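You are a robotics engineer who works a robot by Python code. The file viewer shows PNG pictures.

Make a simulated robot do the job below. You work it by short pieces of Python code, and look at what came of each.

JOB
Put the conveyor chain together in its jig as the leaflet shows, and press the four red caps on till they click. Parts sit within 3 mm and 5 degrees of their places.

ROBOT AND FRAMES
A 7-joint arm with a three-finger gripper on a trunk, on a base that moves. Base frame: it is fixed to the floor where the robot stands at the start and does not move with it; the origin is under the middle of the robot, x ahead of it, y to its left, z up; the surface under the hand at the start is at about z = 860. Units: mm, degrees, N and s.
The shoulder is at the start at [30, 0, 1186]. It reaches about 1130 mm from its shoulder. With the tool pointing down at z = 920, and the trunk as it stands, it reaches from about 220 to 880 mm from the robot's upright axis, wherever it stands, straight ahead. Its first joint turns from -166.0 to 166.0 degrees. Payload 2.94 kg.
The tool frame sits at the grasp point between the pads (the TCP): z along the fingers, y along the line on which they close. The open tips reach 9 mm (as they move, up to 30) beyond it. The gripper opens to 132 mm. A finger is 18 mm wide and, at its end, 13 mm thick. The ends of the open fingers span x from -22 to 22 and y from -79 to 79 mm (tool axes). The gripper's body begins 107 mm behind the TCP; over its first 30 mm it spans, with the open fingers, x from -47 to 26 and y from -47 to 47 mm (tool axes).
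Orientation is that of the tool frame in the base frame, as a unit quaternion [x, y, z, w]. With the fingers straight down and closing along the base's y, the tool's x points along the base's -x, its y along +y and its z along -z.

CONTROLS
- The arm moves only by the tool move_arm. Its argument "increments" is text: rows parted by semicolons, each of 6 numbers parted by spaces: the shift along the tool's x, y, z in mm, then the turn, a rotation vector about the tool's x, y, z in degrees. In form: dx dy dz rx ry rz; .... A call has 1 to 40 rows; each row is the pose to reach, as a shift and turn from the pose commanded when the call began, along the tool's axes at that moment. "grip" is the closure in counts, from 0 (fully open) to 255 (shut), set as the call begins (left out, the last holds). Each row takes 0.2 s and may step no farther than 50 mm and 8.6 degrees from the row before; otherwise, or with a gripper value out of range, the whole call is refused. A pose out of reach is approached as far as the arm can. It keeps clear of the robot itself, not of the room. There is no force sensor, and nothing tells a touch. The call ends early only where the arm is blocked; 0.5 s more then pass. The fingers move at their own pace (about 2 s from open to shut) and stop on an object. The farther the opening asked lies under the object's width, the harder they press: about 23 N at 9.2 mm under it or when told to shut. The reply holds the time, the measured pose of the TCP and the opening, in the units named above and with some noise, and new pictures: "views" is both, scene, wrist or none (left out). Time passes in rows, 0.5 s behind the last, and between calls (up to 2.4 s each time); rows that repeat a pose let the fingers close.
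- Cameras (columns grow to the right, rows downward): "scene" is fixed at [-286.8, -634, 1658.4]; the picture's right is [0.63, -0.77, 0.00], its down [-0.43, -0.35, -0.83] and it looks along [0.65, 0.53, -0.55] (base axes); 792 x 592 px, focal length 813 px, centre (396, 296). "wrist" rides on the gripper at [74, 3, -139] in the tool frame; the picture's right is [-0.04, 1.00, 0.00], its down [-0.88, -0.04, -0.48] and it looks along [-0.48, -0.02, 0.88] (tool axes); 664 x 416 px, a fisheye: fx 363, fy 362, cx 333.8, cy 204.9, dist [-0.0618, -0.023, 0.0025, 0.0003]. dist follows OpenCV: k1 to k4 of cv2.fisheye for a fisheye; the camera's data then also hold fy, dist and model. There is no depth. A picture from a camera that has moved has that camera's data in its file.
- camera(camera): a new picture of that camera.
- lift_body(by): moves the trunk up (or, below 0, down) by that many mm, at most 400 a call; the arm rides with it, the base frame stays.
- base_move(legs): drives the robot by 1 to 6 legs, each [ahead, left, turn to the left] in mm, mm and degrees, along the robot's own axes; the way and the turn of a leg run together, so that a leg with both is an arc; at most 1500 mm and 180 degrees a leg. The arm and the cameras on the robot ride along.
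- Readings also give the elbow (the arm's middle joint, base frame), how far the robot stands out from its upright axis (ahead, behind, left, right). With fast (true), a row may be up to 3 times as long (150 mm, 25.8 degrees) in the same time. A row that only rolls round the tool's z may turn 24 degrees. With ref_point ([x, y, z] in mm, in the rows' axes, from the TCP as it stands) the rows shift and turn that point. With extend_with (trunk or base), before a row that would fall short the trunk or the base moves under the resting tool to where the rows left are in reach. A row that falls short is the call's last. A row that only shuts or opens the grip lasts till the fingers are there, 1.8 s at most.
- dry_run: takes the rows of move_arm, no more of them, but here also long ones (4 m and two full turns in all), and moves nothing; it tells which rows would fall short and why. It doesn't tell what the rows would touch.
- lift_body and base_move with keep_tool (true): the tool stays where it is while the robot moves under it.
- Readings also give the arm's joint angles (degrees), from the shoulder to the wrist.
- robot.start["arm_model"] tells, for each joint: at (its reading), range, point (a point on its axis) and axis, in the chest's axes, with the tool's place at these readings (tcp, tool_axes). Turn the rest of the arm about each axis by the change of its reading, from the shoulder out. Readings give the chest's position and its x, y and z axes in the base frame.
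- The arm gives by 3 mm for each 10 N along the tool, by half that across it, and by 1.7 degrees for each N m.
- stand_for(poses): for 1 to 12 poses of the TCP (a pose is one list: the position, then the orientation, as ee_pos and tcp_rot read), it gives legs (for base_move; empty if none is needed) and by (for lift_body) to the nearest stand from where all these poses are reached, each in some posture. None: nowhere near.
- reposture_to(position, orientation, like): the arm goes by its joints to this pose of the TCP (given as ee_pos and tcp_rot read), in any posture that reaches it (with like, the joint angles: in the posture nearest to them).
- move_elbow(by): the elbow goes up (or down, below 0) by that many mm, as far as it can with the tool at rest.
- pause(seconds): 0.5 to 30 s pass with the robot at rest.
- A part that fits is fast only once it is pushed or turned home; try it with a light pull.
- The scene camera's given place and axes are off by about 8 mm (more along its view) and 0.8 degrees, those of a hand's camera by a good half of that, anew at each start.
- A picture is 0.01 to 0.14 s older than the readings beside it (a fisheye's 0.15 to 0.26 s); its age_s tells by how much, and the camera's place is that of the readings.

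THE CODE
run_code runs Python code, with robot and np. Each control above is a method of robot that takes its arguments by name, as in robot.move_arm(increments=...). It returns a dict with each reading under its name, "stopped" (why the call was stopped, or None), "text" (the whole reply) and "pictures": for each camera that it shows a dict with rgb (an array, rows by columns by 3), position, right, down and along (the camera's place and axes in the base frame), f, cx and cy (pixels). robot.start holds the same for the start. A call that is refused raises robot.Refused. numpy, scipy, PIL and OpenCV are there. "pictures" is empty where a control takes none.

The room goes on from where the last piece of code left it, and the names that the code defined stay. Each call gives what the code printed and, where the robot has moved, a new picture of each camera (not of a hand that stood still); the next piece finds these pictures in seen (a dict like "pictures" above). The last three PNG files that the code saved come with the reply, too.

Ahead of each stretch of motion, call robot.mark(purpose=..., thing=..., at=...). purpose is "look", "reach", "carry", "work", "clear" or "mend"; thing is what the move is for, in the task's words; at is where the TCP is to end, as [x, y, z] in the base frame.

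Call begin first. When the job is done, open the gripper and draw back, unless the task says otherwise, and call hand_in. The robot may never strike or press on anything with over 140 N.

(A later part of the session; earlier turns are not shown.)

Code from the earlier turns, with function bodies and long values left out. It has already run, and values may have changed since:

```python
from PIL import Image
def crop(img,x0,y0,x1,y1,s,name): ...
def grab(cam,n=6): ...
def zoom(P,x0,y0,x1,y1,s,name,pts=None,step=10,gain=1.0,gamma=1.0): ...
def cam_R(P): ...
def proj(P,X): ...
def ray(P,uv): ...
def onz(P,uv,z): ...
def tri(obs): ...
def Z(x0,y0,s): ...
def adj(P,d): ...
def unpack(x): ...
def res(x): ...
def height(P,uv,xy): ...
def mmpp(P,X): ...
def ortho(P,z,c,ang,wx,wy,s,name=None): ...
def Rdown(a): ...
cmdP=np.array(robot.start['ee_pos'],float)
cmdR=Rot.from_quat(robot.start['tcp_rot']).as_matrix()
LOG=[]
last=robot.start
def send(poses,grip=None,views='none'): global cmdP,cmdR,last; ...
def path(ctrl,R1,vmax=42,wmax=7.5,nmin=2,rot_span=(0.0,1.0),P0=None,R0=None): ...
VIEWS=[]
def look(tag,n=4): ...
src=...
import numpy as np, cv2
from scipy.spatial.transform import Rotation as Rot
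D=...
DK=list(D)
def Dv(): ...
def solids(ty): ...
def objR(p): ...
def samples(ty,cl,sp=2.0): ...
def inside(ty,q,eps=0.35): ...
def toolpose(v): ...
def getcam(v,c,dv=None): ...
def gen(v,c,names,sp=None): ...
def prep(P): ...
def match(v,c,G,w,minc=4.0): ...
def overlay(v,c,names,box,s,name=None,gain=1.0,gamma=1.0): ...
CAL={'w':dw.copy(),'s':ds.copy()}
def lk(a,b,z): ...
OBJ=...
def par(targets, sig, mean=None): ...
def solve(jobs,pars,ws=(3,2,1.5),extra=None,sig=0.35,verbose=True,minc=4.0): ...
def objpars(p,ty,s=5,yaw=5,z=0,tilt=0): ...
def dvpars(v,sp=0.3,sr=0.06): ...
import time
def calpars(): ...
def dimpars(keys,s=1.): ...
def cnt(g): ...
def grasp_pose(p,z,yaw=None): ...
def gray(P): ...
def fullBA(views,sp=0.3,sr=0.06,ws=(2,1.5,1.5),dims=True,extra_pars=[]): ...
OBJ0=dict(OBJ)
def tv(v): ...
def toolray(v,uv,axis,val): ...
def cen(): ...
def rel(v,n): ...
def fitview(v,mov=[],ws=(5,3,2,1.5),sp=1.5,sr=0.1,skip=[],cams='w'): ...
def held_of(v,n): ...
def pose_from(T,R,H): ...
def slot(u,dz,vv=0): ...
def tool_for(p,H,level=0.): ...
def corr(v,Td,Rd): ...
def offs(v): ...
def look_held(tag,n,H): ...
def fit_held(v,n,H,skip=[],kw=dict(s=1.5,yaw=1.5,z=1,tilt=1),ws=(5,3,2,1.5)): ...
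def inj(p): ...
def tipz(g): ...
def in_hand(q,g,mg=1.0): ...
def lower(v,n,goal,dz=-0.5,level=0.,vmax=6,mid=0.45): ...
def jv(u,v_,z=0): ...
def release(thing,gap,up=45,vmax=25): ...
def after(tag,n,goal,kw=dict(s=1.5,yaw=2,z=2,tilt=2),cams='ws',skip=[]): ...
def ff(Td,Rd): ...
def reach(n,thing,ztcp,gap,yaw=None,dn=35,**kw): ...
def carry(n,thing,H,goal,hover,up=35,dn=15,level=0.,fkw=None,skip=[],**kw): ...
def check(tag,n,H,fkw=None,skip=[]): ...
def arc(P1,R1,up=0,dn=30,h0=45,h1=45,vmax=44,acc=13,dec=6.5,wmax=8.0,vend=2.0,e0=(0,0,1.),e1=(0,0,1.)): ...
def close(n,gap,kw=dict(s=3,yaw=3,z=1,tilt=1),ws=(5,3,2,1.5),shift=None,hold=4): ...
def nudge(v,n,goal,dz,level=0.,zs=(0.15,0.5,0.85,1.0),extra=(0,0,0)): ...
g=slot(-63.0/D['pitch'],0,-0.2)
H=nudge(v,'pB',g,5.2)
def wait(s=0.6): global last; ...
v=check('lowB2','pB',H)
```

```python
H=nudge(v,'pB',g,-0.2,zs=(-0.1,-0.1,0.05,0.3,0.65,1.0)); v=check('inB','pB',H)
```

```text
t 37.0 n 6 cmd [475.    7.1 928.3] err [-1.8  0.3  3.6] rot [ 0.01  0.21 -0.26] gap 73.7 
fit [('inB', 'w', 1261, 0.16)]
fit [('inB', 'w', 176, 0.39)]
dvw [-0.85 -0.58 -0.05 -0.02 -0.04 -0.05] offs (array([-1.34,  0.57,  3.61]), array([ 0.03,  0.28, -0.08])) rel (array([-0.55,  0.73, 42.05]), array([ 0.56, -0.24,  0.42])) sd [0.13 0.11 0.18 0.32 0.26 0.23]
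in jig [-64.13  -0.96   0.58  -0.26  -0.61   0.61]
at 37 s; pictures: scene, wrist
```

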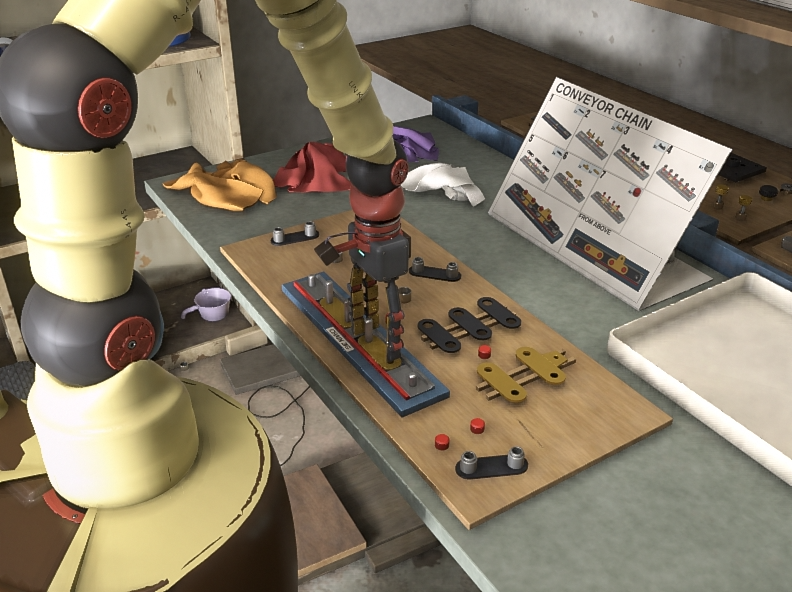

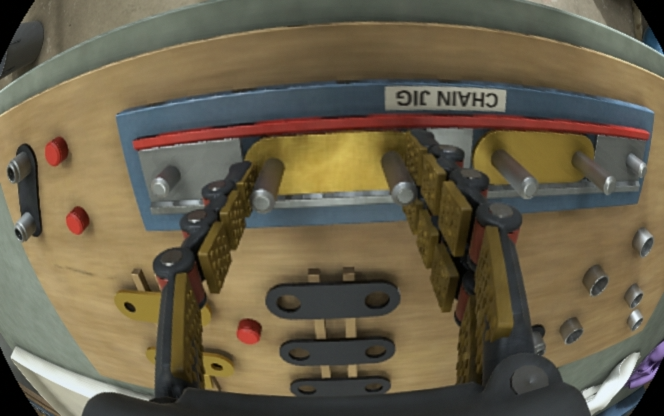

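```python
for l in LOG:
    r=l['r']; vs=[vv for vv in VIEWS if np.allclose(vv['cmdP'],l['cmdP']) and abs(vv['gap']-r['finger_gap'])<0.5]
    o=offs(vs[0]) if vs else None; raw=np.round(toolpose(vs[0])[0]-l['cmdP'],1) if vs else None
    print(r['time'],vs[0]['tag'] if vs else '', 'vis',o[0] if o else '', 'cam',raw,'ee',np.round(r['ee_pos']-l['cmdP'],1),'chest',r['chest position'],r['chest axes'][2][:2],r['chest axes'][0][1],r['joint angles'])
```

```text
3.2 hoverA vis [-2.74  0.94  0.95] cam [-2.6  1.4  1.4] ee [-3.4 -1.7  1.5] chest [3.8, -0.5, 1185.3] [0.0037, -0.0011] 0.0 [33.4, 12.6, 28.5, 101.3, 0.4, 37.4, -18.6]
4.3 atA vis [-1.14  2.04  2.84] cam [-0.8  2.1  1.3] ee [-0.5  1.4  1.4] chest [4.2, -0.8, 1185.2] [0.0041, -0.0014] 0.0 [32.6, 16.9, 31.0, 99.7, 0.2, 31.9, -17.6]
5.5 gripA vis [-1.24  1.84  1.87] cam [-0.7  1.9  0.8] ee [ 0.4 -0.5  1.8] chest [4.0, -0.6, 1185.3] [0.0039, -0.0013] 0.0 [32.7, 16.9, 31.0, 99.6, 0.2, 32.0, -17.1]
9.9 hovpA vis [-2.15  1.73  1.36] cam [-3.2  2.3  1.9] ee [-2.   1.9  1.2] chest [5.7, 3.0, 1185.1] [0.0043, 0.0018] 0.0 [-14.8, 12.0, 31.2, 102.6, -0.6, 34.0, 33.7]
11.0 inA vis [-1.75  0.88  5.7 ] cam [-1.6  1.7  5.7] ee [-1.1  0.8  5.4] chest [3.3, 3.4, 1184.9] [0.0031, 0.0025] 0.0002 [-14.7, 13.4, 31.6, 101.8, -0.5, 33.6, 33.9]
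12.0 inA2 vis [-1.51 -0.11  5.02] cam [-0.5  0.8  5. ] ee [-1.2 -0.2  5.1] chest [5.1, 1.0, 1186.2] [0.0033, 0.0017] -0.0001 [-14.9, 13.3, 31.7, 101.9, -0.9, 33.3, 34.4]
12.9 upA vis [-0.87  1.19  1.18] cam [-1.4  1.7  1.6] ee [-1.3  1.6  1.5] chest [4.3, 2.5, 1184.7] [0.0043, 0.0019] 0.0 [-14.8, 12.7, 31.7, 102.2, -0.1, 33.2, 33.8]
14.3 inA3 vis [-1.   -0.08  5.11] cam [-1.2  0.7  5.1] ee [-0.9  0.4  5.2] chest [4.2, 2.3, 1185.8] [0.0031, 0.0021] 0.0001 [-14.7, 13.5, 31.7, 101.7, -0.6, 33.6, 34.0]
15.9 inA4 vis [-0.82  0.64  3.01] cam [-1.4  0.9  3.3] ee [1.1 0.3 2.9] chest [4.3, 2.3, 1184.7] [0.0038, 0.0021] 0.0001 [-14.5, 13.2, 31.9, 102.0, 0.5, 32.7, 32.9]
17.6 relA vis [-1.56 -1.07  2.2 ] cam [-0.7 -0.1  2.6] ee [-1.6 -0.6  2.6] chest [4.1, 1.8, 1184.6] [0.0037, 0.0017] 0.0 [-14.6, 9.7, 29.7, 102.8, 0.2, 37.6, 33.2]
21.7 atpB vis [-2.31 -0.29  2.62] cam [-0.5  0.8  2.9] ee [-0.6 -0.   2.3] chest [6.5, -2.6, 1186.0] [0.0047, -0.0014] 0.0 [29.3, 26.0, 28.1, 86.1, 0.2, 39.5, -43.4]
22.7 grippB vis [-2.16  1.83  3.09] cam [-1.4  1.3  3.5] ee [-0.4  1.6  2.5] chest [6.3, -2.4, 1186.1] [0.0045, -0.0013] 0.0 [29.3, 26.1, 28.0, 86.1, 0.2, 39.6, -43.3]
26.5 hovpB vis [-2.46  3.58  1.58] cam [-1.9  3.3  1.5] ee [-0.5  2.   1.5] chest [4.5, 1.9, 1188.4] [0.0039, 0.0009] 0.0 [-1.2, 5.9, 35.2, 109.4, -0.3, 29.6, 21.2]
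29.4 atpB2 vis [-0.81  0.24  2.97] cam [-0.7 -0.2  1.5] ee [ 0.3 -1.2  0.1] chest [5.5, -0.5, 1188.6] [0.0052, 0.0005] 0.0 [5.9, 25.0, 28.9, 89.4, 5.1, 54.6, -31.5]
31.3 grippB vis [-1.95  0.86  2.44] cam [-0.6  1.6  1.7] ee [-0.3  0.7  2.1] chest [5.5, -0.5, 1188.6] [0.0052, 0.0005] 0.0 [5.7, 24.7, 29.0, 89.7, 5.2, 54.5, -31.3]
33.9 hovpB vis [-2.83  0.19  3.19] cam [-2.3 -0.2  2.1] ee [-2.2  0.1  2.1] chest [4.1, 0.6, 1188.8] [0.0043, 0.0009] 0.0 [-0.8, 6.0, 35.8, 109.3, 0.1, 28.9, 20.2]
34.9 lowB vis [-1.95  1.7   2.74] cam [-2.8  2.6  4. ] ee [-1.3  0.8  3.2] chest [3.4, 1.5, 1188.8] [0.0035, 0.0011] 0.0 [-1.1, 6.3, 36.1, 109.1, 0.0, 28.0, 21.1]
37.0 inB vis [-1.34  0.57  3.61] cam [-0.5  1.3  3.8] ee [-1.8  0.3  3.6] chest [3.3, 1.5, 1188.7] [0.0034, 0.0011] 0.0 [-1.0, 6.9, 36.2, 108.9, -0.6, 28.0, 21.3]
at 37 s; pictures: none, as the robot has not moved
```

```python
P0=cmdP.copy(); send([(P0+jv(0.9,0.4,0.5),cmdR),(P0+jv(1.0,0.4,0.5),cmdR)])
release('second pin link',100,up=42)
v=after('relB','pB',slot(-1,0))
a=overlay(v,'w',['pA','pB','jig'],(150,60,620,220),3,'a.png')
```

```text
t 37.7 n 2 cmd [474.9   8.1 928.8] err [-1.8 -0.3  3.1] rot [-0.03 -0.02 -0.26] gap 73.7 
t 39.6 n 3 cmd [474.9   8.1 970.8] err [-2.   1.3  3.5] rot [-0.05 -0.13 -0.26] gap 99.6 
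fit [('relB', 'w', 1704, 0.19)]
fit [('relB', 'w', 194, 0.22), ('relB', 's', 89, 0.18)]
offs (array([-3.1 ,  1.66,  2.61]), array([-0.03, -0.22, -0.16])) pB [-63.42  -0.84   0.34  -0.22  -0.23  -0.3 ] sd [0.09 0.07 0.14 0.21 0.18 0.22]
at 40 s; pictures: scene, wrist, a.png
```

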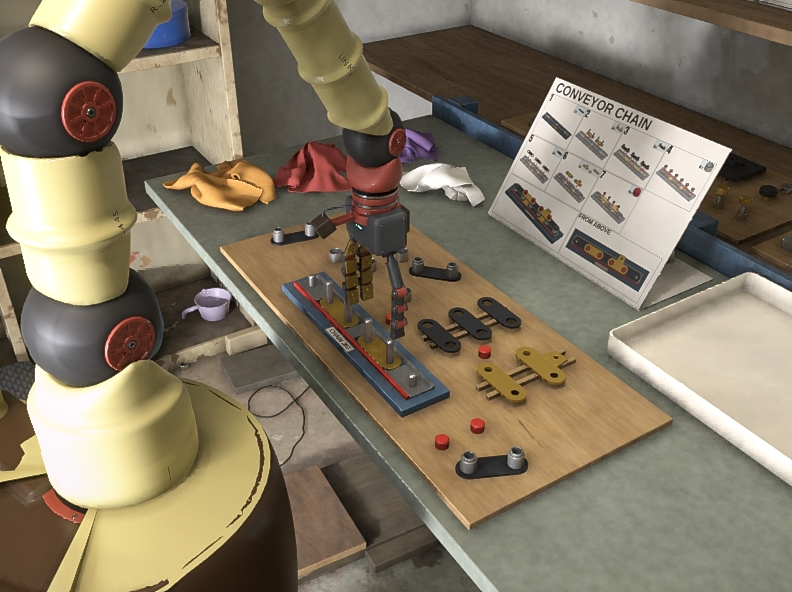

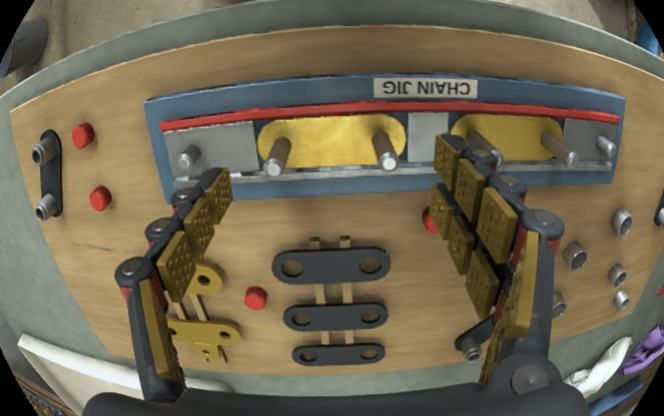

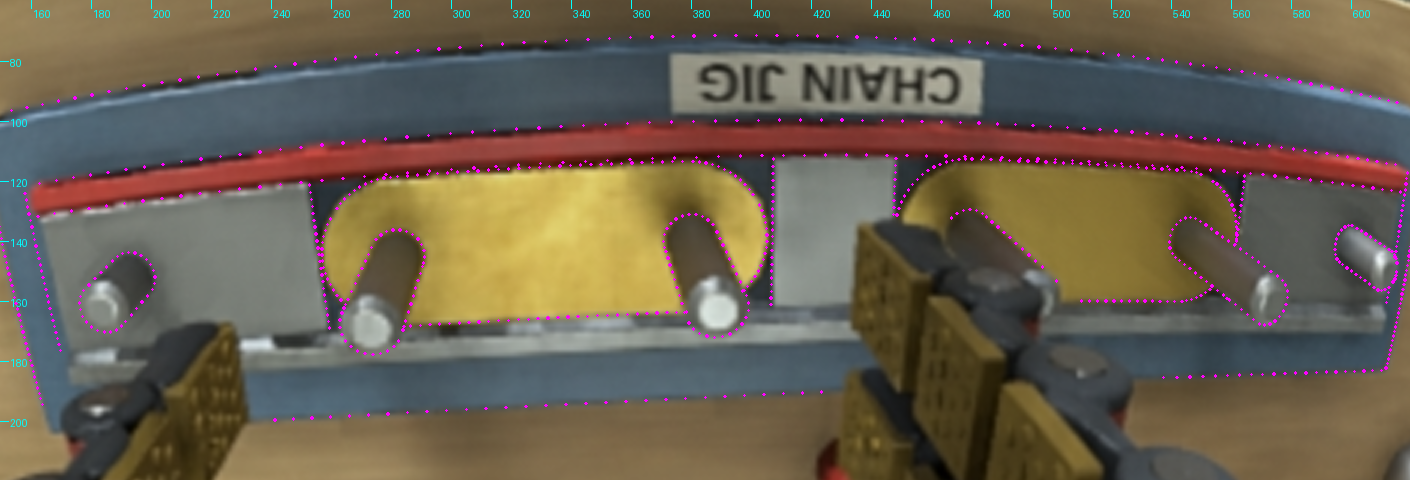

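```python
src=src.replace("+[('s',s*5*hp,O,e['pr'],zs,e['pegh'],e['pc'],[]) for s in(-1,1)]","")
src=src.replace("    if ty=='cap':","    if ty=='peg': S=[('s',O,O,e['pr'],e['jh']+e['t'],e['pegh'],e['pc'],[])]\n    if ty=='cap':")
Dsave=dict(D); exec(src); D.update(Dsave)
def objpars(p,ty,s=5,yaw=5,z=0,tilt=0):
    o=[par([(p,0)],s),par([(p,1)],s)]
    if ty not in('cap','roller','peg') and yaw: o.append(par([(p,3)],yaw))
    if z: o.append(par([(p,2)],z))
    if tilt: o+=[par([(p,4)],tilt),par([(p,5)],tilt)]
    return o
for n,u in(('gp',2.5),('gm',-2.5)):
    q=slot(u,-D['jh']); OBJ[n]=OBJ0[n]=('peg',q)
    for vv in VIEWS: vv['objs'][n]=OBJ[n]
D['rR']=12.6; D['rr']=11.2; D['rh']=17.5
use=[vv for vv in VIEWS if vv['tag'] in('start','hoverA','atA','hovpA','relA','atpB','atpB2','lowB2','relB')]
def fullBA(views,sp=0.8,sr=0.1,ws=(2,1.5,1.5),placed=[],dimkeys=None):
    pars=calpars()+[par([(OBJ0[n][1],2) for n in OBJ0]+[(OBJ[n][1],2) for n in placed],10),par([(OBJ0[n][1],2) for n in('i1','i2','i3','o1','o2')],3)]
    for vv in views: pars+=dvpars(vv,sp,sr)
    pars+=dimpars(dimkeys or [k for k in DK if k not in('one','pc','bc','sc','cc')],0.7)
    for n,(ty,p) in OBJ0.items(): pars+=objpars(p,ty)
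    for n in placed: pars+=objpars(OBJ[n][1],OBJ[n][0],z=2)
    st=lambda vv:[n for n in vv['objs'] if vv['objs'][n][1] is OBJ0[n][1] or (n in placed and vv['objs'][n][1] is OBJ[n][1])]
    x,e=solve([(VIEWS[0],'s',list(OBJ0))]+[(vv,'w',st(vv)) for vv in views],pars,ws=ws)
    print({k:np.round(c,2) for k,c in CAL.items()},np.round(e[:14],2))
    for vv in views: print(vv['tag'],np.round(vv['dvw'],2))
    print({k:round(float(c),2) for k,c in D.items()}); print(np.round(OBJ0['jig'][1],2),np.round(OBJ0['i1'][1],2))
for n in('pA','pB'): OBJ[n][1][4:6]=0
t0=time.time(); fullBA(use,placed=['pA','pB']); print(time.time()-t0)
c,e=cen(); print(c); CEN=np.r_[c[:2],0]
for n in('gm','pB','pA','gp'): print(n,inj(OBJ[n][1]))
for n in('b1','b2','b3'): print(n,np.round(OBJ[n][1],1))
vv=[x for x in VIEWS if x['tag']=='atpB2'][0]
a=overlay(vv,'w',list(OBJ),(390,315,460,385),8); b=overlay(VIEWS[2],'w',list(OBJ),(265,30,345,100),8)
im=Image.new('RGB',(1200,560)); im.paste(a,(0,0)); im.paste(b,(560,0)); im.save('a.png')
```

```text
fit [('start', 's', 1703, 0.16), ('start', 'w', 1401, 0.25), ('hoverA', 'w', 1135, 0.15), ('atA', 'w', 1163, 0.15), ('hovpA', 'w', 1178, 0.15), ('relA', 'w', 1636, 0.17), ('atpB', 'w', 781, 0.16), ('atpB2', 'w', 999, 0.25), ('lowB2', 'w', 1326, 0.14), ('relB', 'w', 1911, 0.16)]
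{'w': array([-0.16,  1.68, -1.97, -0.43,  0.58,  0.11]), 's': array([ 3.01,  5.24,  2.11, -0.06,  0.32,  0.04])} [0.77 0.83 1.06 0.04 0.05 0.08 1.74 1.29 1.86 0.03 0.07 0.05 1.09 1.09]
start [ 0.75 -0.22 -0.06  0.06  0.02  0.03]
hoverA [-0.37 -0.03  0.75 -0.05 -0.04 -0.03]
atA [-0.2   0.89 -1.05  0.04  0.03 -0.03]
hovpA [ 0.58  1.02  1.04 -0.03 -0.02  0.04]
relA [-1.   -0.35  0.05 -0.04  0.16  0.08]
atpB [-0.67 -1.19 -0.18  0.03 -0.01 -0.03]
atpB2 [ 1.19  1.02 -0.88 -0.01 -0.04  0.04]
lowB2 [-0.01  0.25  0.38  0.11 -0.07 -0.02]
relB [-0.29 -1.21 -0.13 -0.16  0.04 -0.06]
{'one': 1.0, 'pitch': 63.33, 'R': 16.77, 't': 3.89, 'pr': 5.9, 'ph': 44.71, 'pc': 2.0, 'br': 10.62, 'bs': 21.54, 'bc': 0.7, 'sr': 8.16, 'bh': 25.88, 'sc': 1.0, 'bore': 6.26, 'ih': 8.88, 'oh': 5.97, 'rR': 12.37, 'rr': 10.72, 'rh': 17.75, 'cr': 9.73, 'ch': 12.97, 'cc': 1.2, 'jl': 194.27, 'jw': 41.61, 'jh': 13.24, 'p0': 13.77, 'p1': 113.1, 'ri': 18.2, 'ro': 24.63, 'rz': 19.42, 'rl': 179.79, 'pegh': 37.52, 'tabv': 31.59, 'tabr': 3.69}
[494.21  69.23 875.69  71.19   0.     0.  ] [573.92 -32.26 883.45  71.18   0.     0.  ]
45.8975043296814
[ 0.29291407 -0.12836162 17.87404769]
gm [-158.75   -0.21  -13.24   -0.01    0.      0.  ]
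pB [-63.57  -0.76   0.68  -0.13   0.     0.  ]
pA [64.02 -0.65  0.84 -0.06  0.    0.  ]
gp [158.77  -0.32 -13.24  -0.01   0.     0.  ]
b1 [ 391.8 -253.2  875.7  136.6    0.     0. ]
b2 [730.8  92.4 875.7 112.7   0.    0. ]
b3 [665.1 381.6 875.7 151.7   0.    0. ]
at 40 s; pictures: a.png
```

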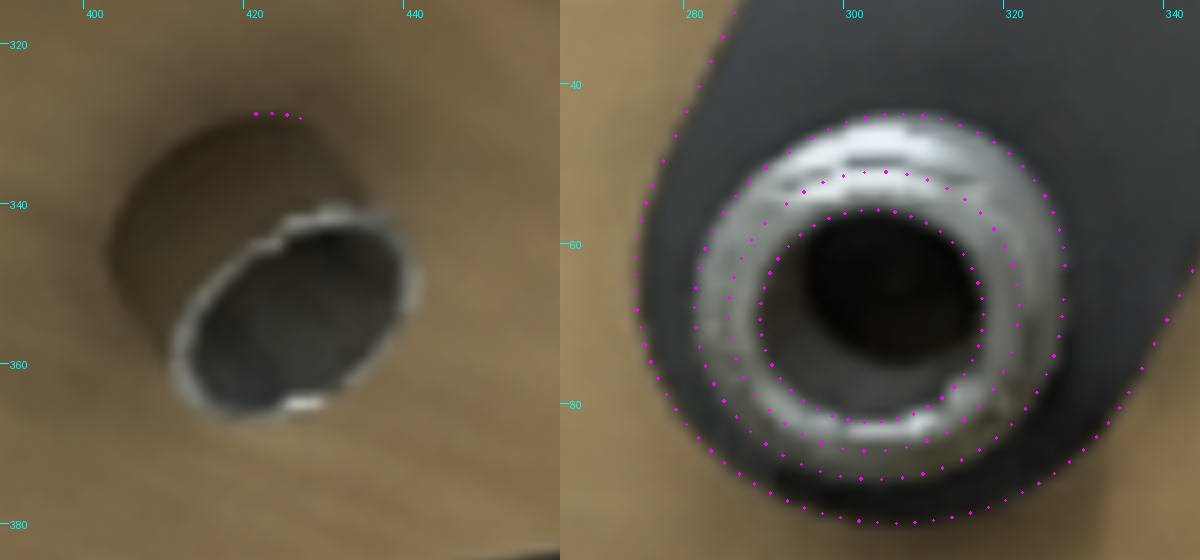

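```python
byg={}
for vv in VIEWS: byg[round(vv['gap'],1)]=vv
print(list(byg))
gs=[131.7,99.6,95.9,91.3,73.7,63.1]
im=Image.new('RGB',(1440,960))
for i,g_ in enumerate(gs):
    vv=byg[g_]; P=getcam(vv,'w'); T,R=tv(vv)
    for j,(x,s) in enumerate([(22,1),(9,-1)]):
        pts=[proj(P,T+R@(CEN+[x,s*g_/2,z])) for z in(0,5,10,15,20,25,30)]; c=pts[3].astype(int)
        im.paste(zoom(vv['w'],c[0]-12,c[1]-20,c[0]+12,c[1]+28,10,None,pts=pts,step=100),(i*240,j*480))
im.save('a.png')
```

```text
[131.7, 95.9, 73.7, 91.3, 73.6, 63.1, 99.6]
at 40 s; pictures: a.png
```

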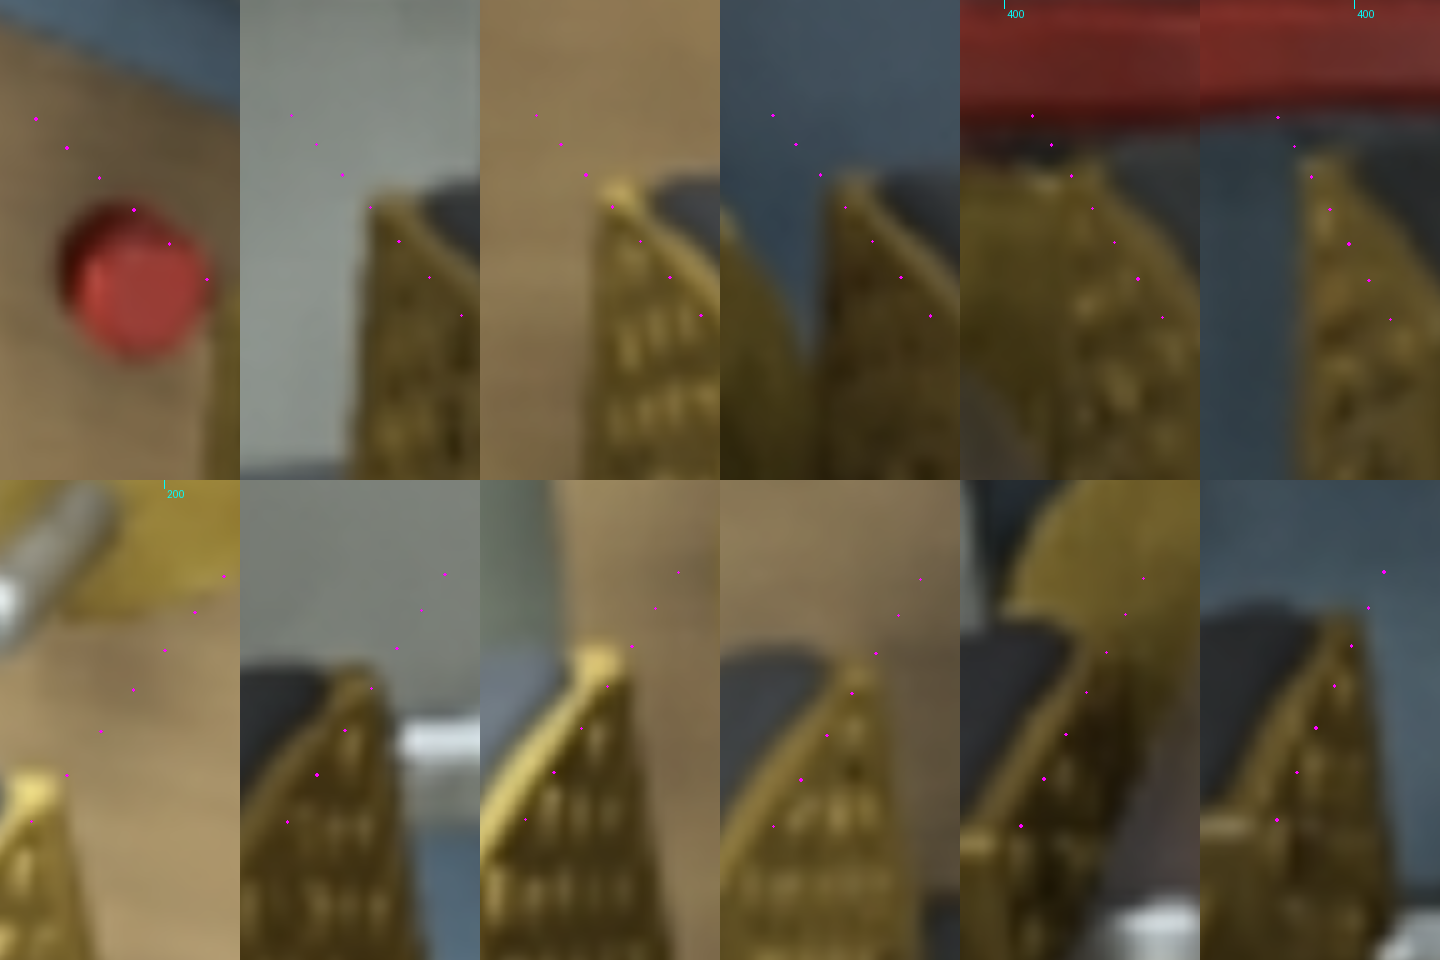

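```python
def tipz(g): return 25.1-57*(1-np.sqrt(max(1-((g/2-21.8)/57)**2,0.01)))
OFFP=np.array([-2.0,1.0,2.6]); OFFR=Rot.from_rotvec(np.radians([0.15,-0.05,0.0])).as_matrix()
ZB=OBJ['jig'][1][2]
v=reach('b1','first bush link',ZB+7+tipz(84),None,dn=28,h0=20,h1=40)
overlay(v,'w',list(OBJ),(200,90,460,250),3.5,'a.png');
```

```text
t 43.3 n 14 cmd [ 393.9 -253.9  901.5] err [-0.5  0.2  0.9] rot [ 0.04 -0.1  -0.08] gap 99.6 
fit [('atb1', 'w', 533, 0.23)]
offs (array([-2.19,  1.04,  0.81]), array([ 0.05,  0.04, -0.1 ])) rel (array([-0.17, -0.16, 26.61]), array([ 0.1 ,  0.14, -0.  ]))
at 43 s; pictures: scene, wrist, a.png
```

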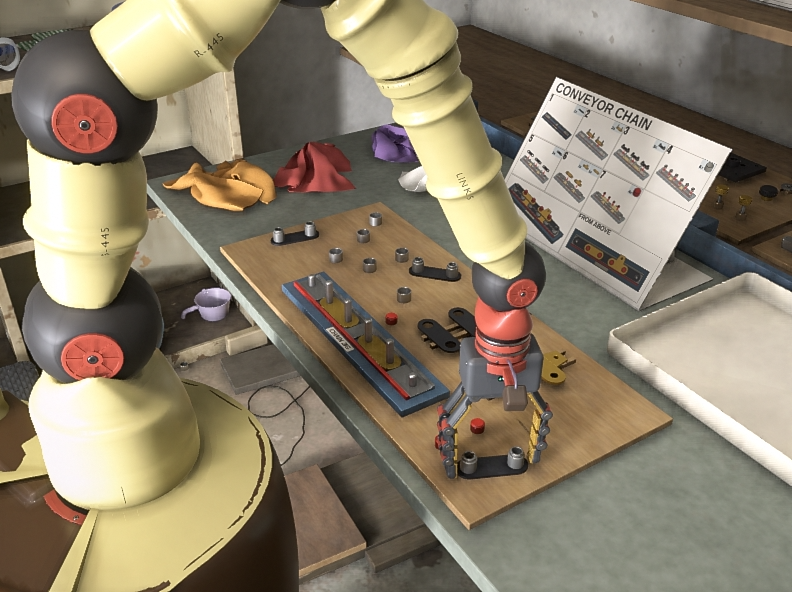

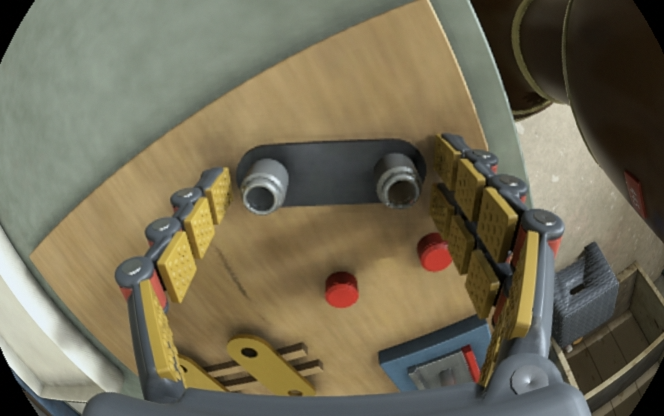

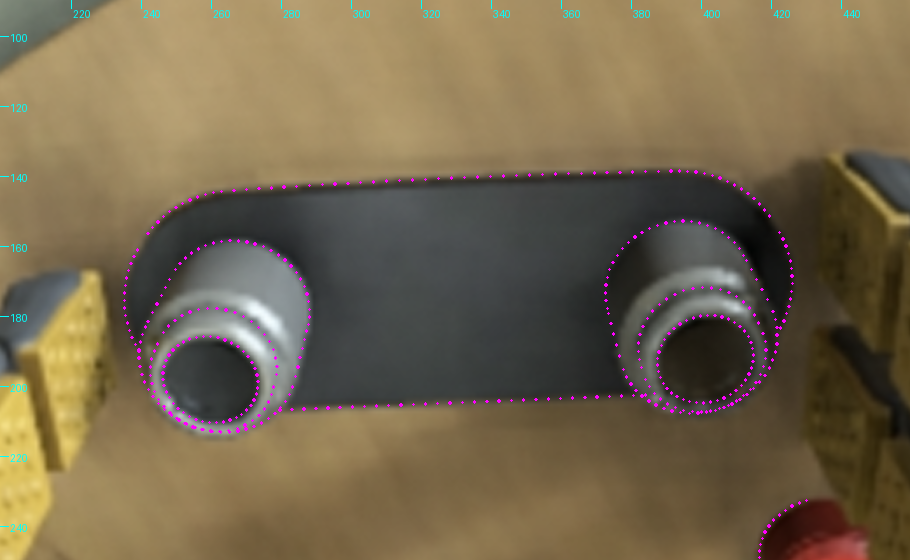

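```python
v,H=close('b1',74,shift=(0,0,-1.5),hold=4)
overlay(v,'w',list(OBJ),(200,90,460,250),3.5,'a.png');
```

```text
t 44.2 n 4 cmd [ 393.9 -253.9  903. ] err [-0.2  0.7  1.2] rot [ 0.04 -0.1  -0.08] gap 84.0 
fit [('gripb1', 'w', 92, 0.11)]
fit [('gripb1', 'w', 341, 0.31)]
offs (array([-1.51,  2.27,  1.21]), array([0.09, 0.04, 0.01])) rel (array([ 1.43, -0.44, 28.23]), array([ 0.25,  0.25, -0.04])) moved [-0.22 -0.1   0.28  0.25  0.15 -0.05]
at 44 s; pictures: scene, wrist, a.png
```

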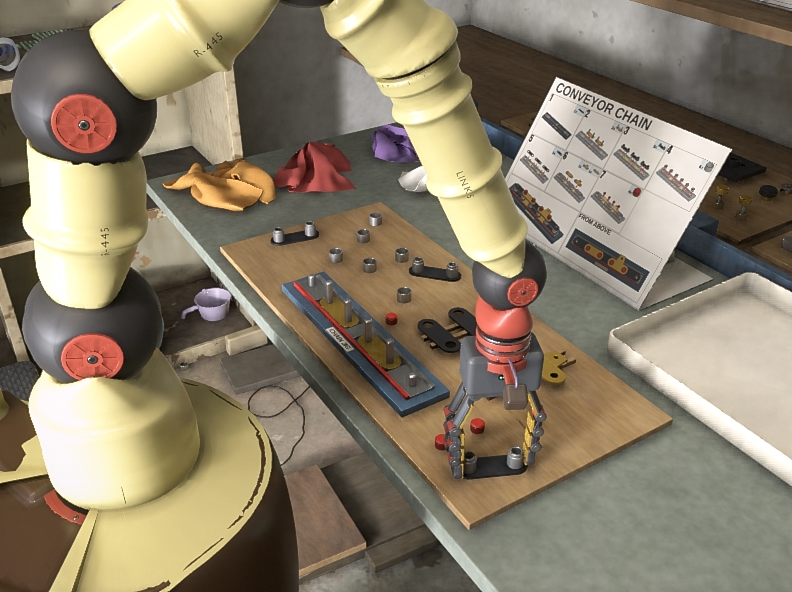

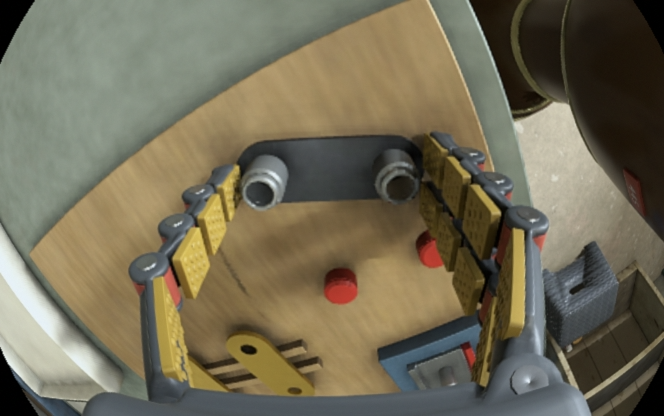

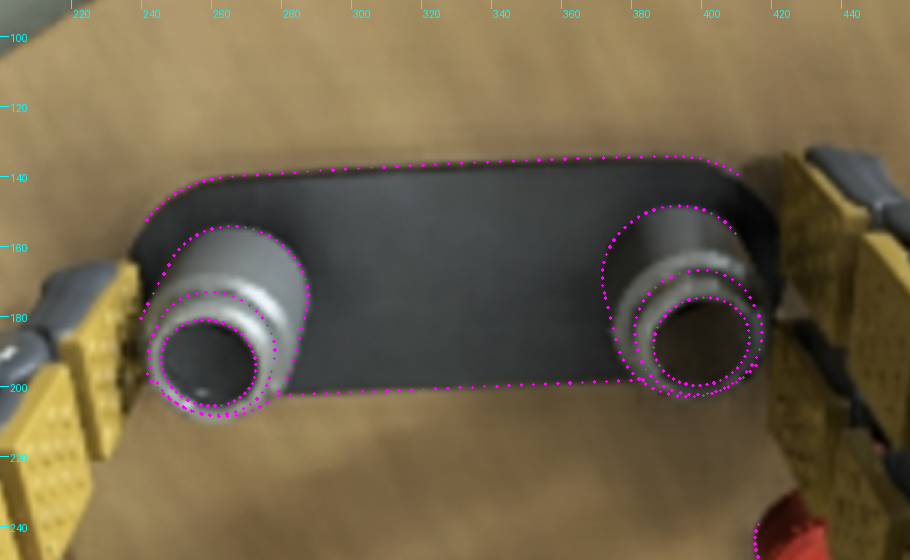

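```python
FL=0.75   # pocket floor in the jig frame
def pinxy(n,s): p=OBJ[n][1]; return (p[:3]+objR(p)@np.array([s*63.5/2,0,0]))[:2]
def between(a,b,z):
    m=(a+b)/2; d=b-a; print('span',round(np.linalg.norm(d),2)); return np.array([m[0],m[1],ZB+D['jh']+z,np.degrees(np.arctan2(d[1],d[0])),0,0])
g=between(OBJ['gm'][1][:2],pinxy('pB',-1),FL+4); print(inj(g))
v=carry('b1','first bush link',H,g,41+4.5,up=25,dn=10,h0=45,h1=25)
wait(0.6); v=check('hovb1b','b1',H)
overlay(v,'w',list(OBJ),(200,90,520,250),3.5,'a.png');
```

```text
span 63.44
[-127.04   -0.45    4.75   -0.42    0.      0.  ]
t 48.1 n 14 cmd [457.5 -52.2 964.8] err [-0.1  0.   0.5] rot [ 0.04 -0.03  0.03] gap 84.0 
fit [('hovb1', 'w', 1271, 0.2)]
fit [('hovb1', 'w', 331, 0.37)]
dvw [ 0.05  0.07  0.37  0.02 -0.07 -0.05] offs (array([ 0.02,  0.83, -0.08]), array([ 0.15, -0.06,  0.04])) rel (array([ 1.44,  0.57, 28.37]), array([ 0.48,  0.21, -0.32])) sd [0.08 0.09 0.13 0.19 0.28 0.19]
in jig [-125.53   -2.42   47.43   -0.15    0.23   -0.31]
t 48.7 err [-0.1  0.   0.6] gap 84.0
fit [('hovb1b', 'w', 1260, 0.2)]
fit [('hovb1b', 'w', 338, 0.38)]
dvw [-0.42  0.46 -0.14 -0.01 -0.07 -0.05] offs (array([-0.06,  0.39,  0.57]), array([ 0.13, -0.07,  0.04])) rel (array([ 1.46,  0.55, 28.35]), array([ 0.44,  0.28, -0.13])) sd [0.08 0.09 0.13 0.19 0.29 0.19]
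in jig [-126.     -2.48   48.1    -0.19    0.     -0.32]
at 49 s; pictures: scene, wrist, a.png
```

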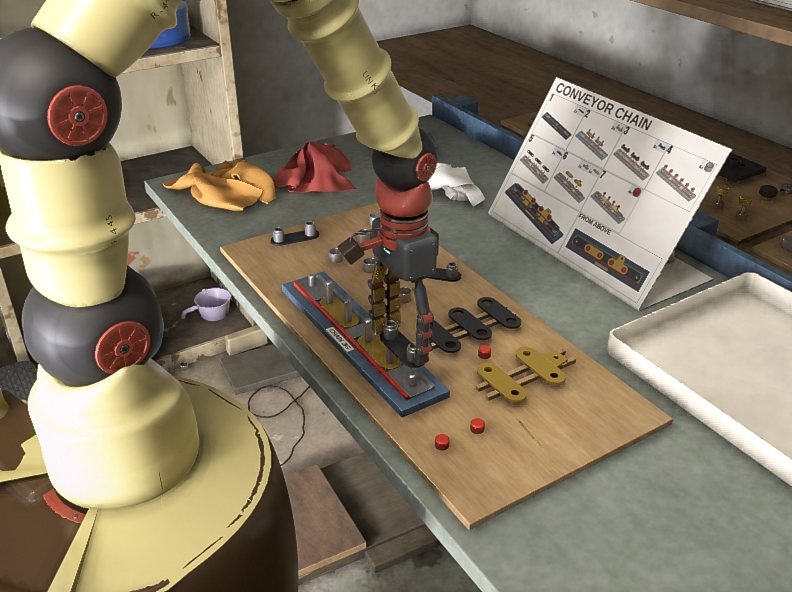

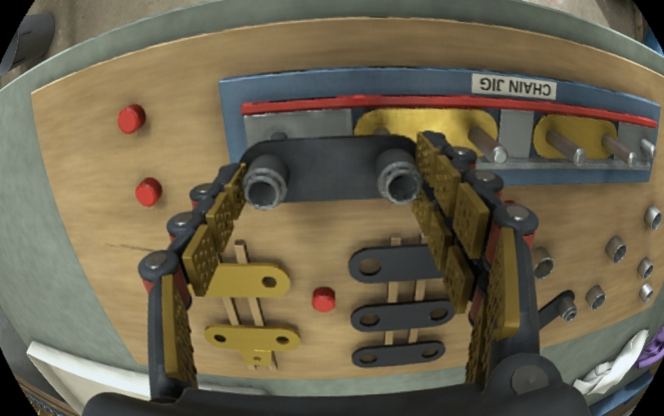

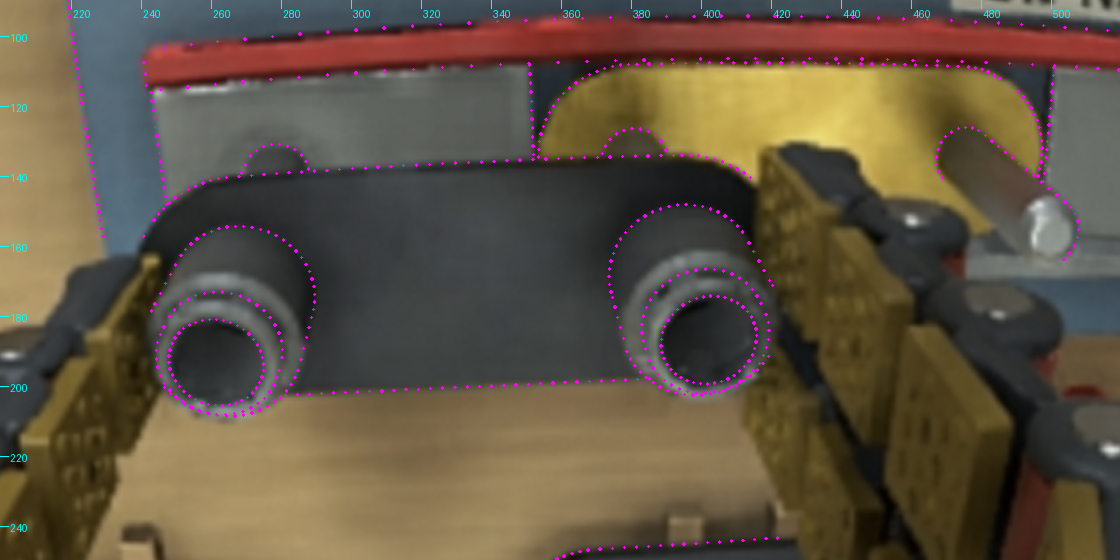

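```python
va=[x for x in VIEWS if x['tag']=='atb1'][0]
a=zoom(va['w'],228,135,300,220,10,None); b=zoom(v['w'],228,135,300,220,10,None,gamma=0.7)
im=Image.new('RGB',(1440,850)); im.paste(a,(0,0)); im.paste(b,(720,0)); im.save('a.png')
```

```text
at 49 s; pictures: a.png
```

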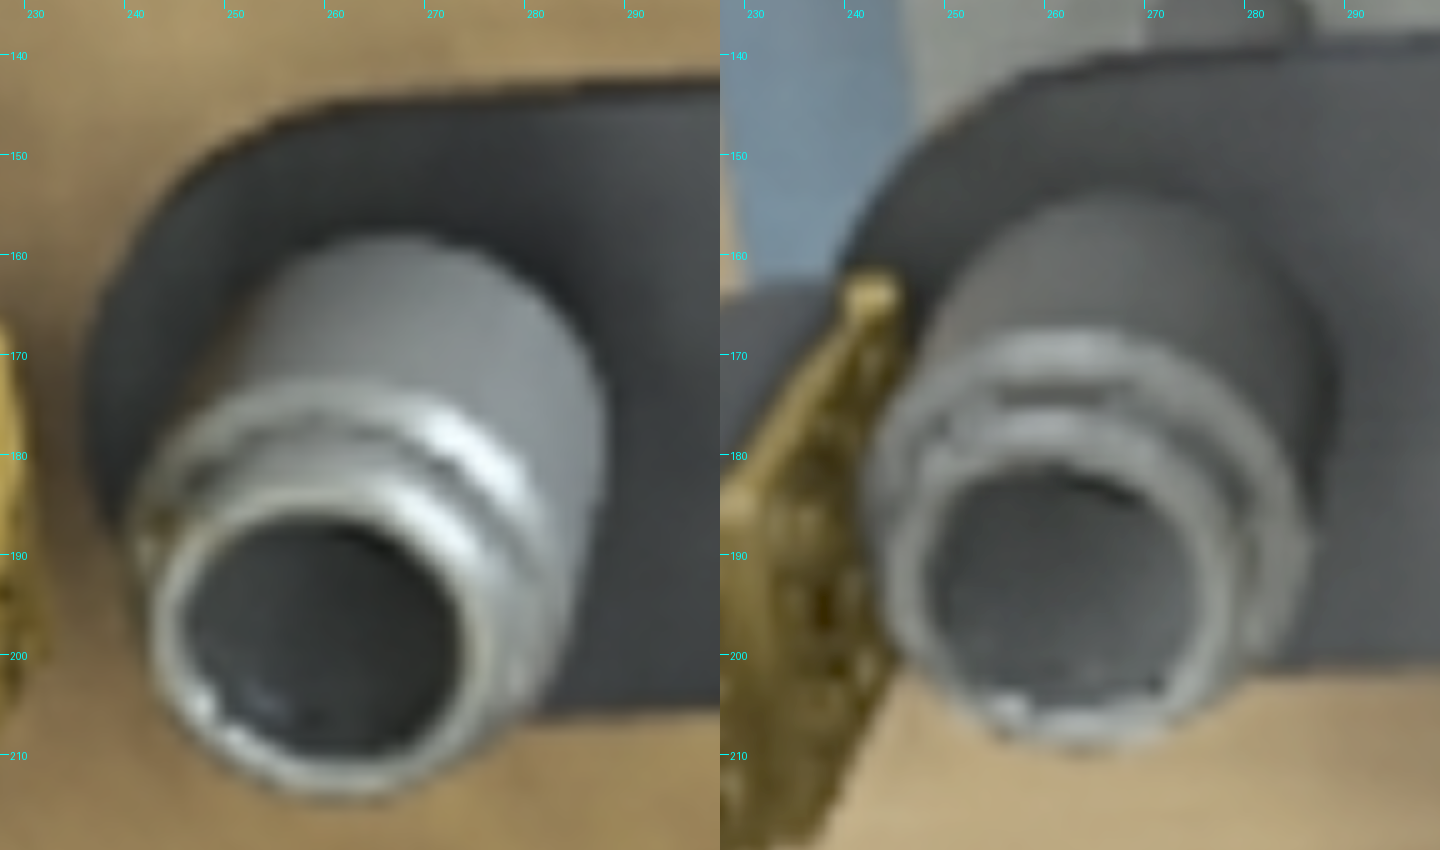

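```python
_samples=samples
def samples(ty,cl,sp=2.0):
    L,Tn,Id=_samples(ty,cl,sp)
    if ty=='bush':
        z=(L@Dv())[:,2]; k=~(((Id==3)|(Id==4))&(z<D['bh']-D['sc']-0.01)); L,Tn,Id=L[k],Tn[k],Id[k]
    return L,Tn,Id
D.update(bh=27.0,sr=8.4,bs=22.5,bc=1.3,sc=1.0)
st=lambda vv:[n for n in vv['objs'] if vv['objs'][n][1] is OBJ0[n][1]]
vs=[va,VIEWS[1],VIEWS[2]]
pars=dimpars(['bh','sr','bs','bore','br'],0.7)+objpars(OBJ0['b1'][1],'bush')+objpars(v['objs']['b1'][1],'bush',z=2,tilt=1)
for vv in vs: pars+=dvpars(vv,1,0.1)
x,e=solve([(vv,'w',st(vv)) for vv in vs]+[(VIEWS[0],'s',['b1']),(v,'w',['b1'])],pars,ws=(2,1.5,1.5))
print({k:round(float(D[k]),2) for k in['bh','sr','bs','bore','br']},np.round(e[:5],2))
H=held_of(v,'b1'); fit_held(v,'b1',H); print(inj(v['objs']['b1'][1]))
a=overlay(va,'w',['b1'],(228,125,438,220),6); b=overlay(v,'w',['b1'],(228,125,438,220),6,gamma=0.7)
im=Image.new('RGB',(1260,1140)); im.paste(a,(0,0)); im.paste(b,(0,570)); im.save('a.png')
```

```text
fit [('atb1', 'w', 516, 0.18), ('hoverA', 'w', 1123, 0.16), ('atA', 'w', 1137, 0.15), ('start', 's', 150, 0.16), ('hovb1b', 'w', 316, 0.28)]
{'bh': 26.17, 'sr': 8.24, 'bs': 22.81, 'bore': 6.44, 'br': 10.61} [0.13 0.05 0.17 0.03 0.03]
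fit [('hovb1b', 'w', 1256, 0.2)]
fit [('hovb1b', 'w', 318, 0.29)]
dvw [-0.43  0.46 -0.14 -0.01 -0.07 -0.05] offs (array([-0.06,  0.38,  0.57]), array([ 0.13, -0.07,  0.04])) rel (array([ 1.42,  0.68, 28.49]), array([ 0.35,  0.14, -0.45])) sd [0.08 0.08 0.12 0.18 0.25 0.19]
[-125.88   -2.52   47.96   -0.29    0.36   -0.3 ]
at 49 s; pictures: a.png
```

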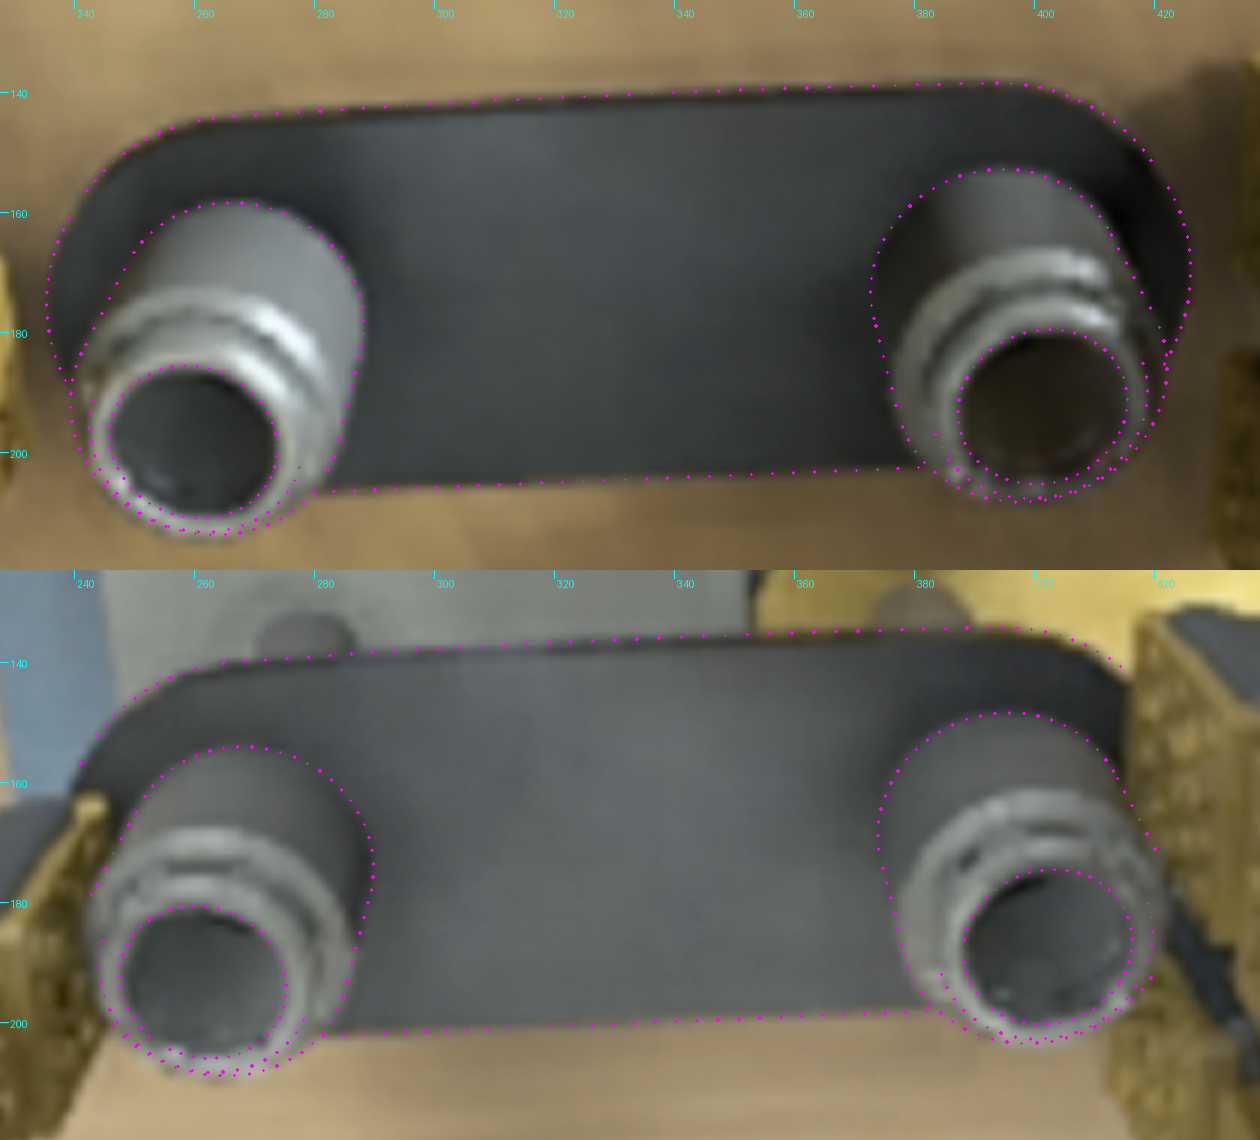

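```python
H=nudge(v,'b1',g,41.3-4.75,zs=(0.0,0.08,0.25,0.5,0.75,1.0)); v=check('onb1','b1',H)
```

```text
t 50.2 n 6 cmd [455.2 -52.6 958.1] err [-0.7  0.   1.3] rot [-0.   -0.16  0.03] gap 84.0 
fit [('onb1', 'w', 1170, 0.19)]
fit [('onb1', 'w', 310, 0.29)]
dvw [ 0.36  1.17  0.02  0.01  0.01 -0.14] offs (array([-0.53,  1.18,  2.26]), array([ 0.05, -0.16,  0.12])) rel (array([ 1.46,  0.71, 28.47]), array([ 0.39,  0.04, -0.56])) sd [0.08 0.09 0.13 0.18 0.26 0.19]
in jig [-126.42    0.23   43.     -0.3     0.43   -0.31]
at 50 s; pictures: scene, wrist
```

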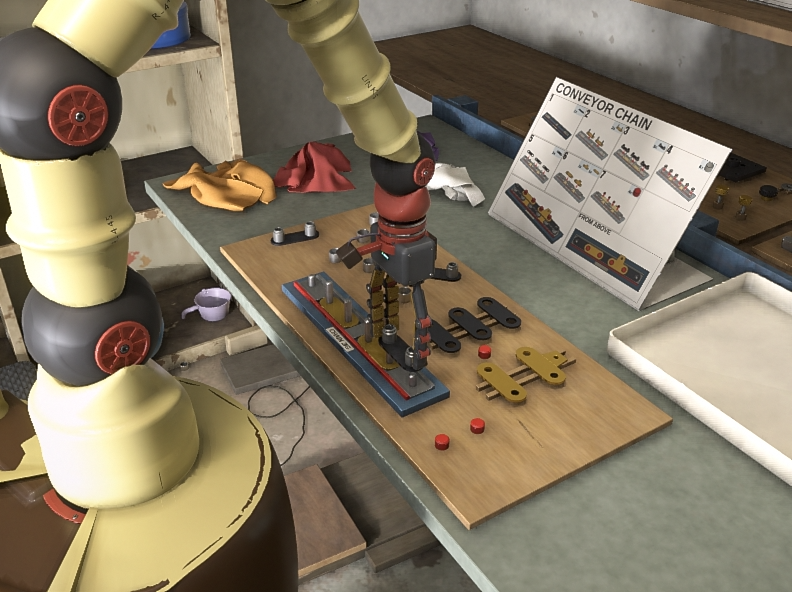

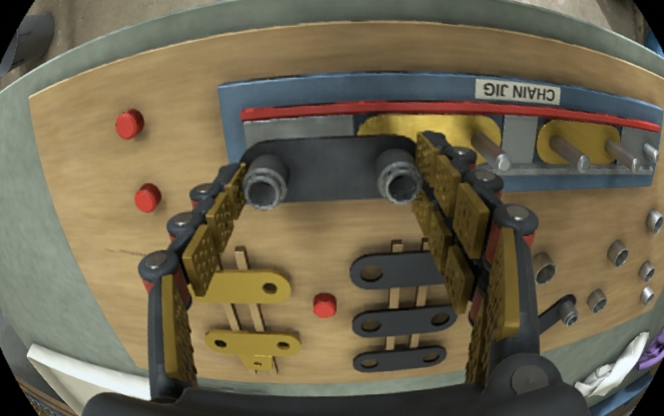

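```python
def slide(d,n=6,lat=(0,0),first=0.6,yaw=0.):
    P0=cmdP.copy(); R0=cmdR.copy(); u=np.arange(1,n+1)/n; e=0.6*(3*u**2-2*u**3)+0.4*u
    send([(P0+jv(lat[0],lat[1])*(first if i==0 else 1)-[0,0,d*k],Rot.from_euler('z',yaw,degrees=True).as_matrix()@R0) for i,k in enumerate(e)])
slide(15.5,5,lat=(-0.3,-0.4)); v=check('onb1b','b1',H)
```

```text
t 51.5 n 5 cmd [455.5 -53.  942.6] err [-0.9 -0.1  0.5] rot [ 0.11 -0.18  0.17] gap 84.0 
fit [('onb1b', 'w', 1124, 0.2)]
fit [('onb1b', 'w', 312, 0.27)]
dvw [ 0.61  0.67  0.55 -0.01 -0.01 -0.06] offs (array([-0.34,  1.29,  1.47]), array([ 0.13, -0.04,  0.19])) rel (array([ 1.37,  0.67, 28.64]), array([ 0.36,  0.06, -0.61])) sd [0.08 0.09 0.12 0.18 0.25 0.19]
in jig [-126.57   -0.33   26.55   -0.25    0.56   -0.24]
at 52 s; pictures: scene, wrist
```

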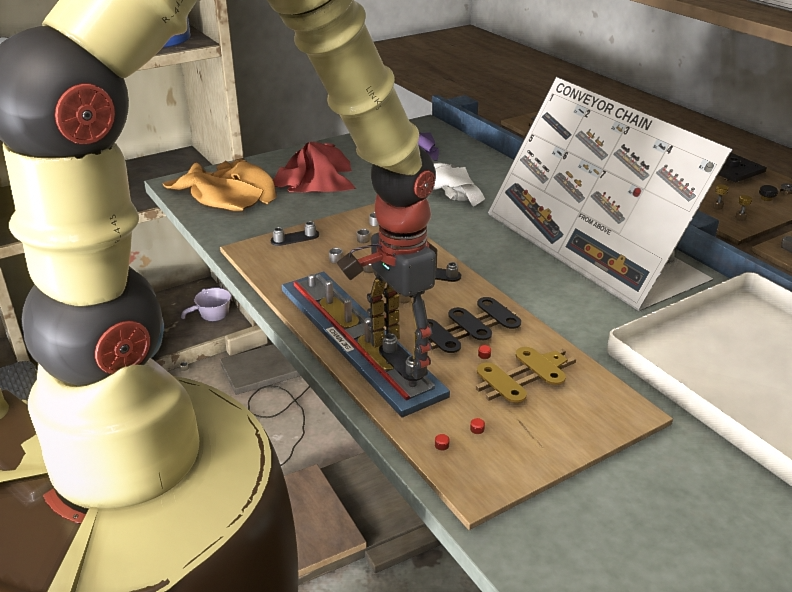

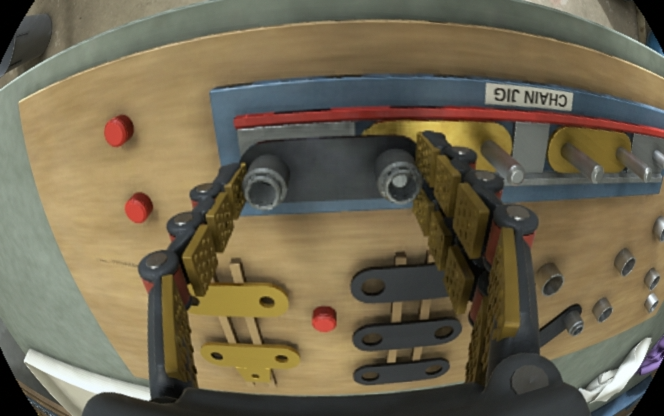

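```python
slide(22.3,8,lat=(-0.2,0)); v=check('inb1','b1',H)
```

```text
t 53.4 n 8 cmd [455.4 -53.2 920.3] err [-1.   1.   1.5] rot [ 0.02 -0.05  0.17] gap 84.0 
fit [('inb1', 'w', 1016, 0.2)]
fit [('inb1', 'w', 270, 0.3)]
dvw [-0.69  0.03 -0.51  0.11 -0.07 -0.05] offs (array([-0.55,  1.07,  2.88]), array([ 0.15, -0.05,  0.17])) rel (array([ 1.34,  0.54, 28.67]), array([ 0.32,  0.13, -0.33])) sd [0.08 0.1  0.13 0.22 0.28 0.22]
in jig [-127.18   -0.23    5.63   -0.32    0.28   -0.22]
at 53 s; pictures: scene, wrist
```

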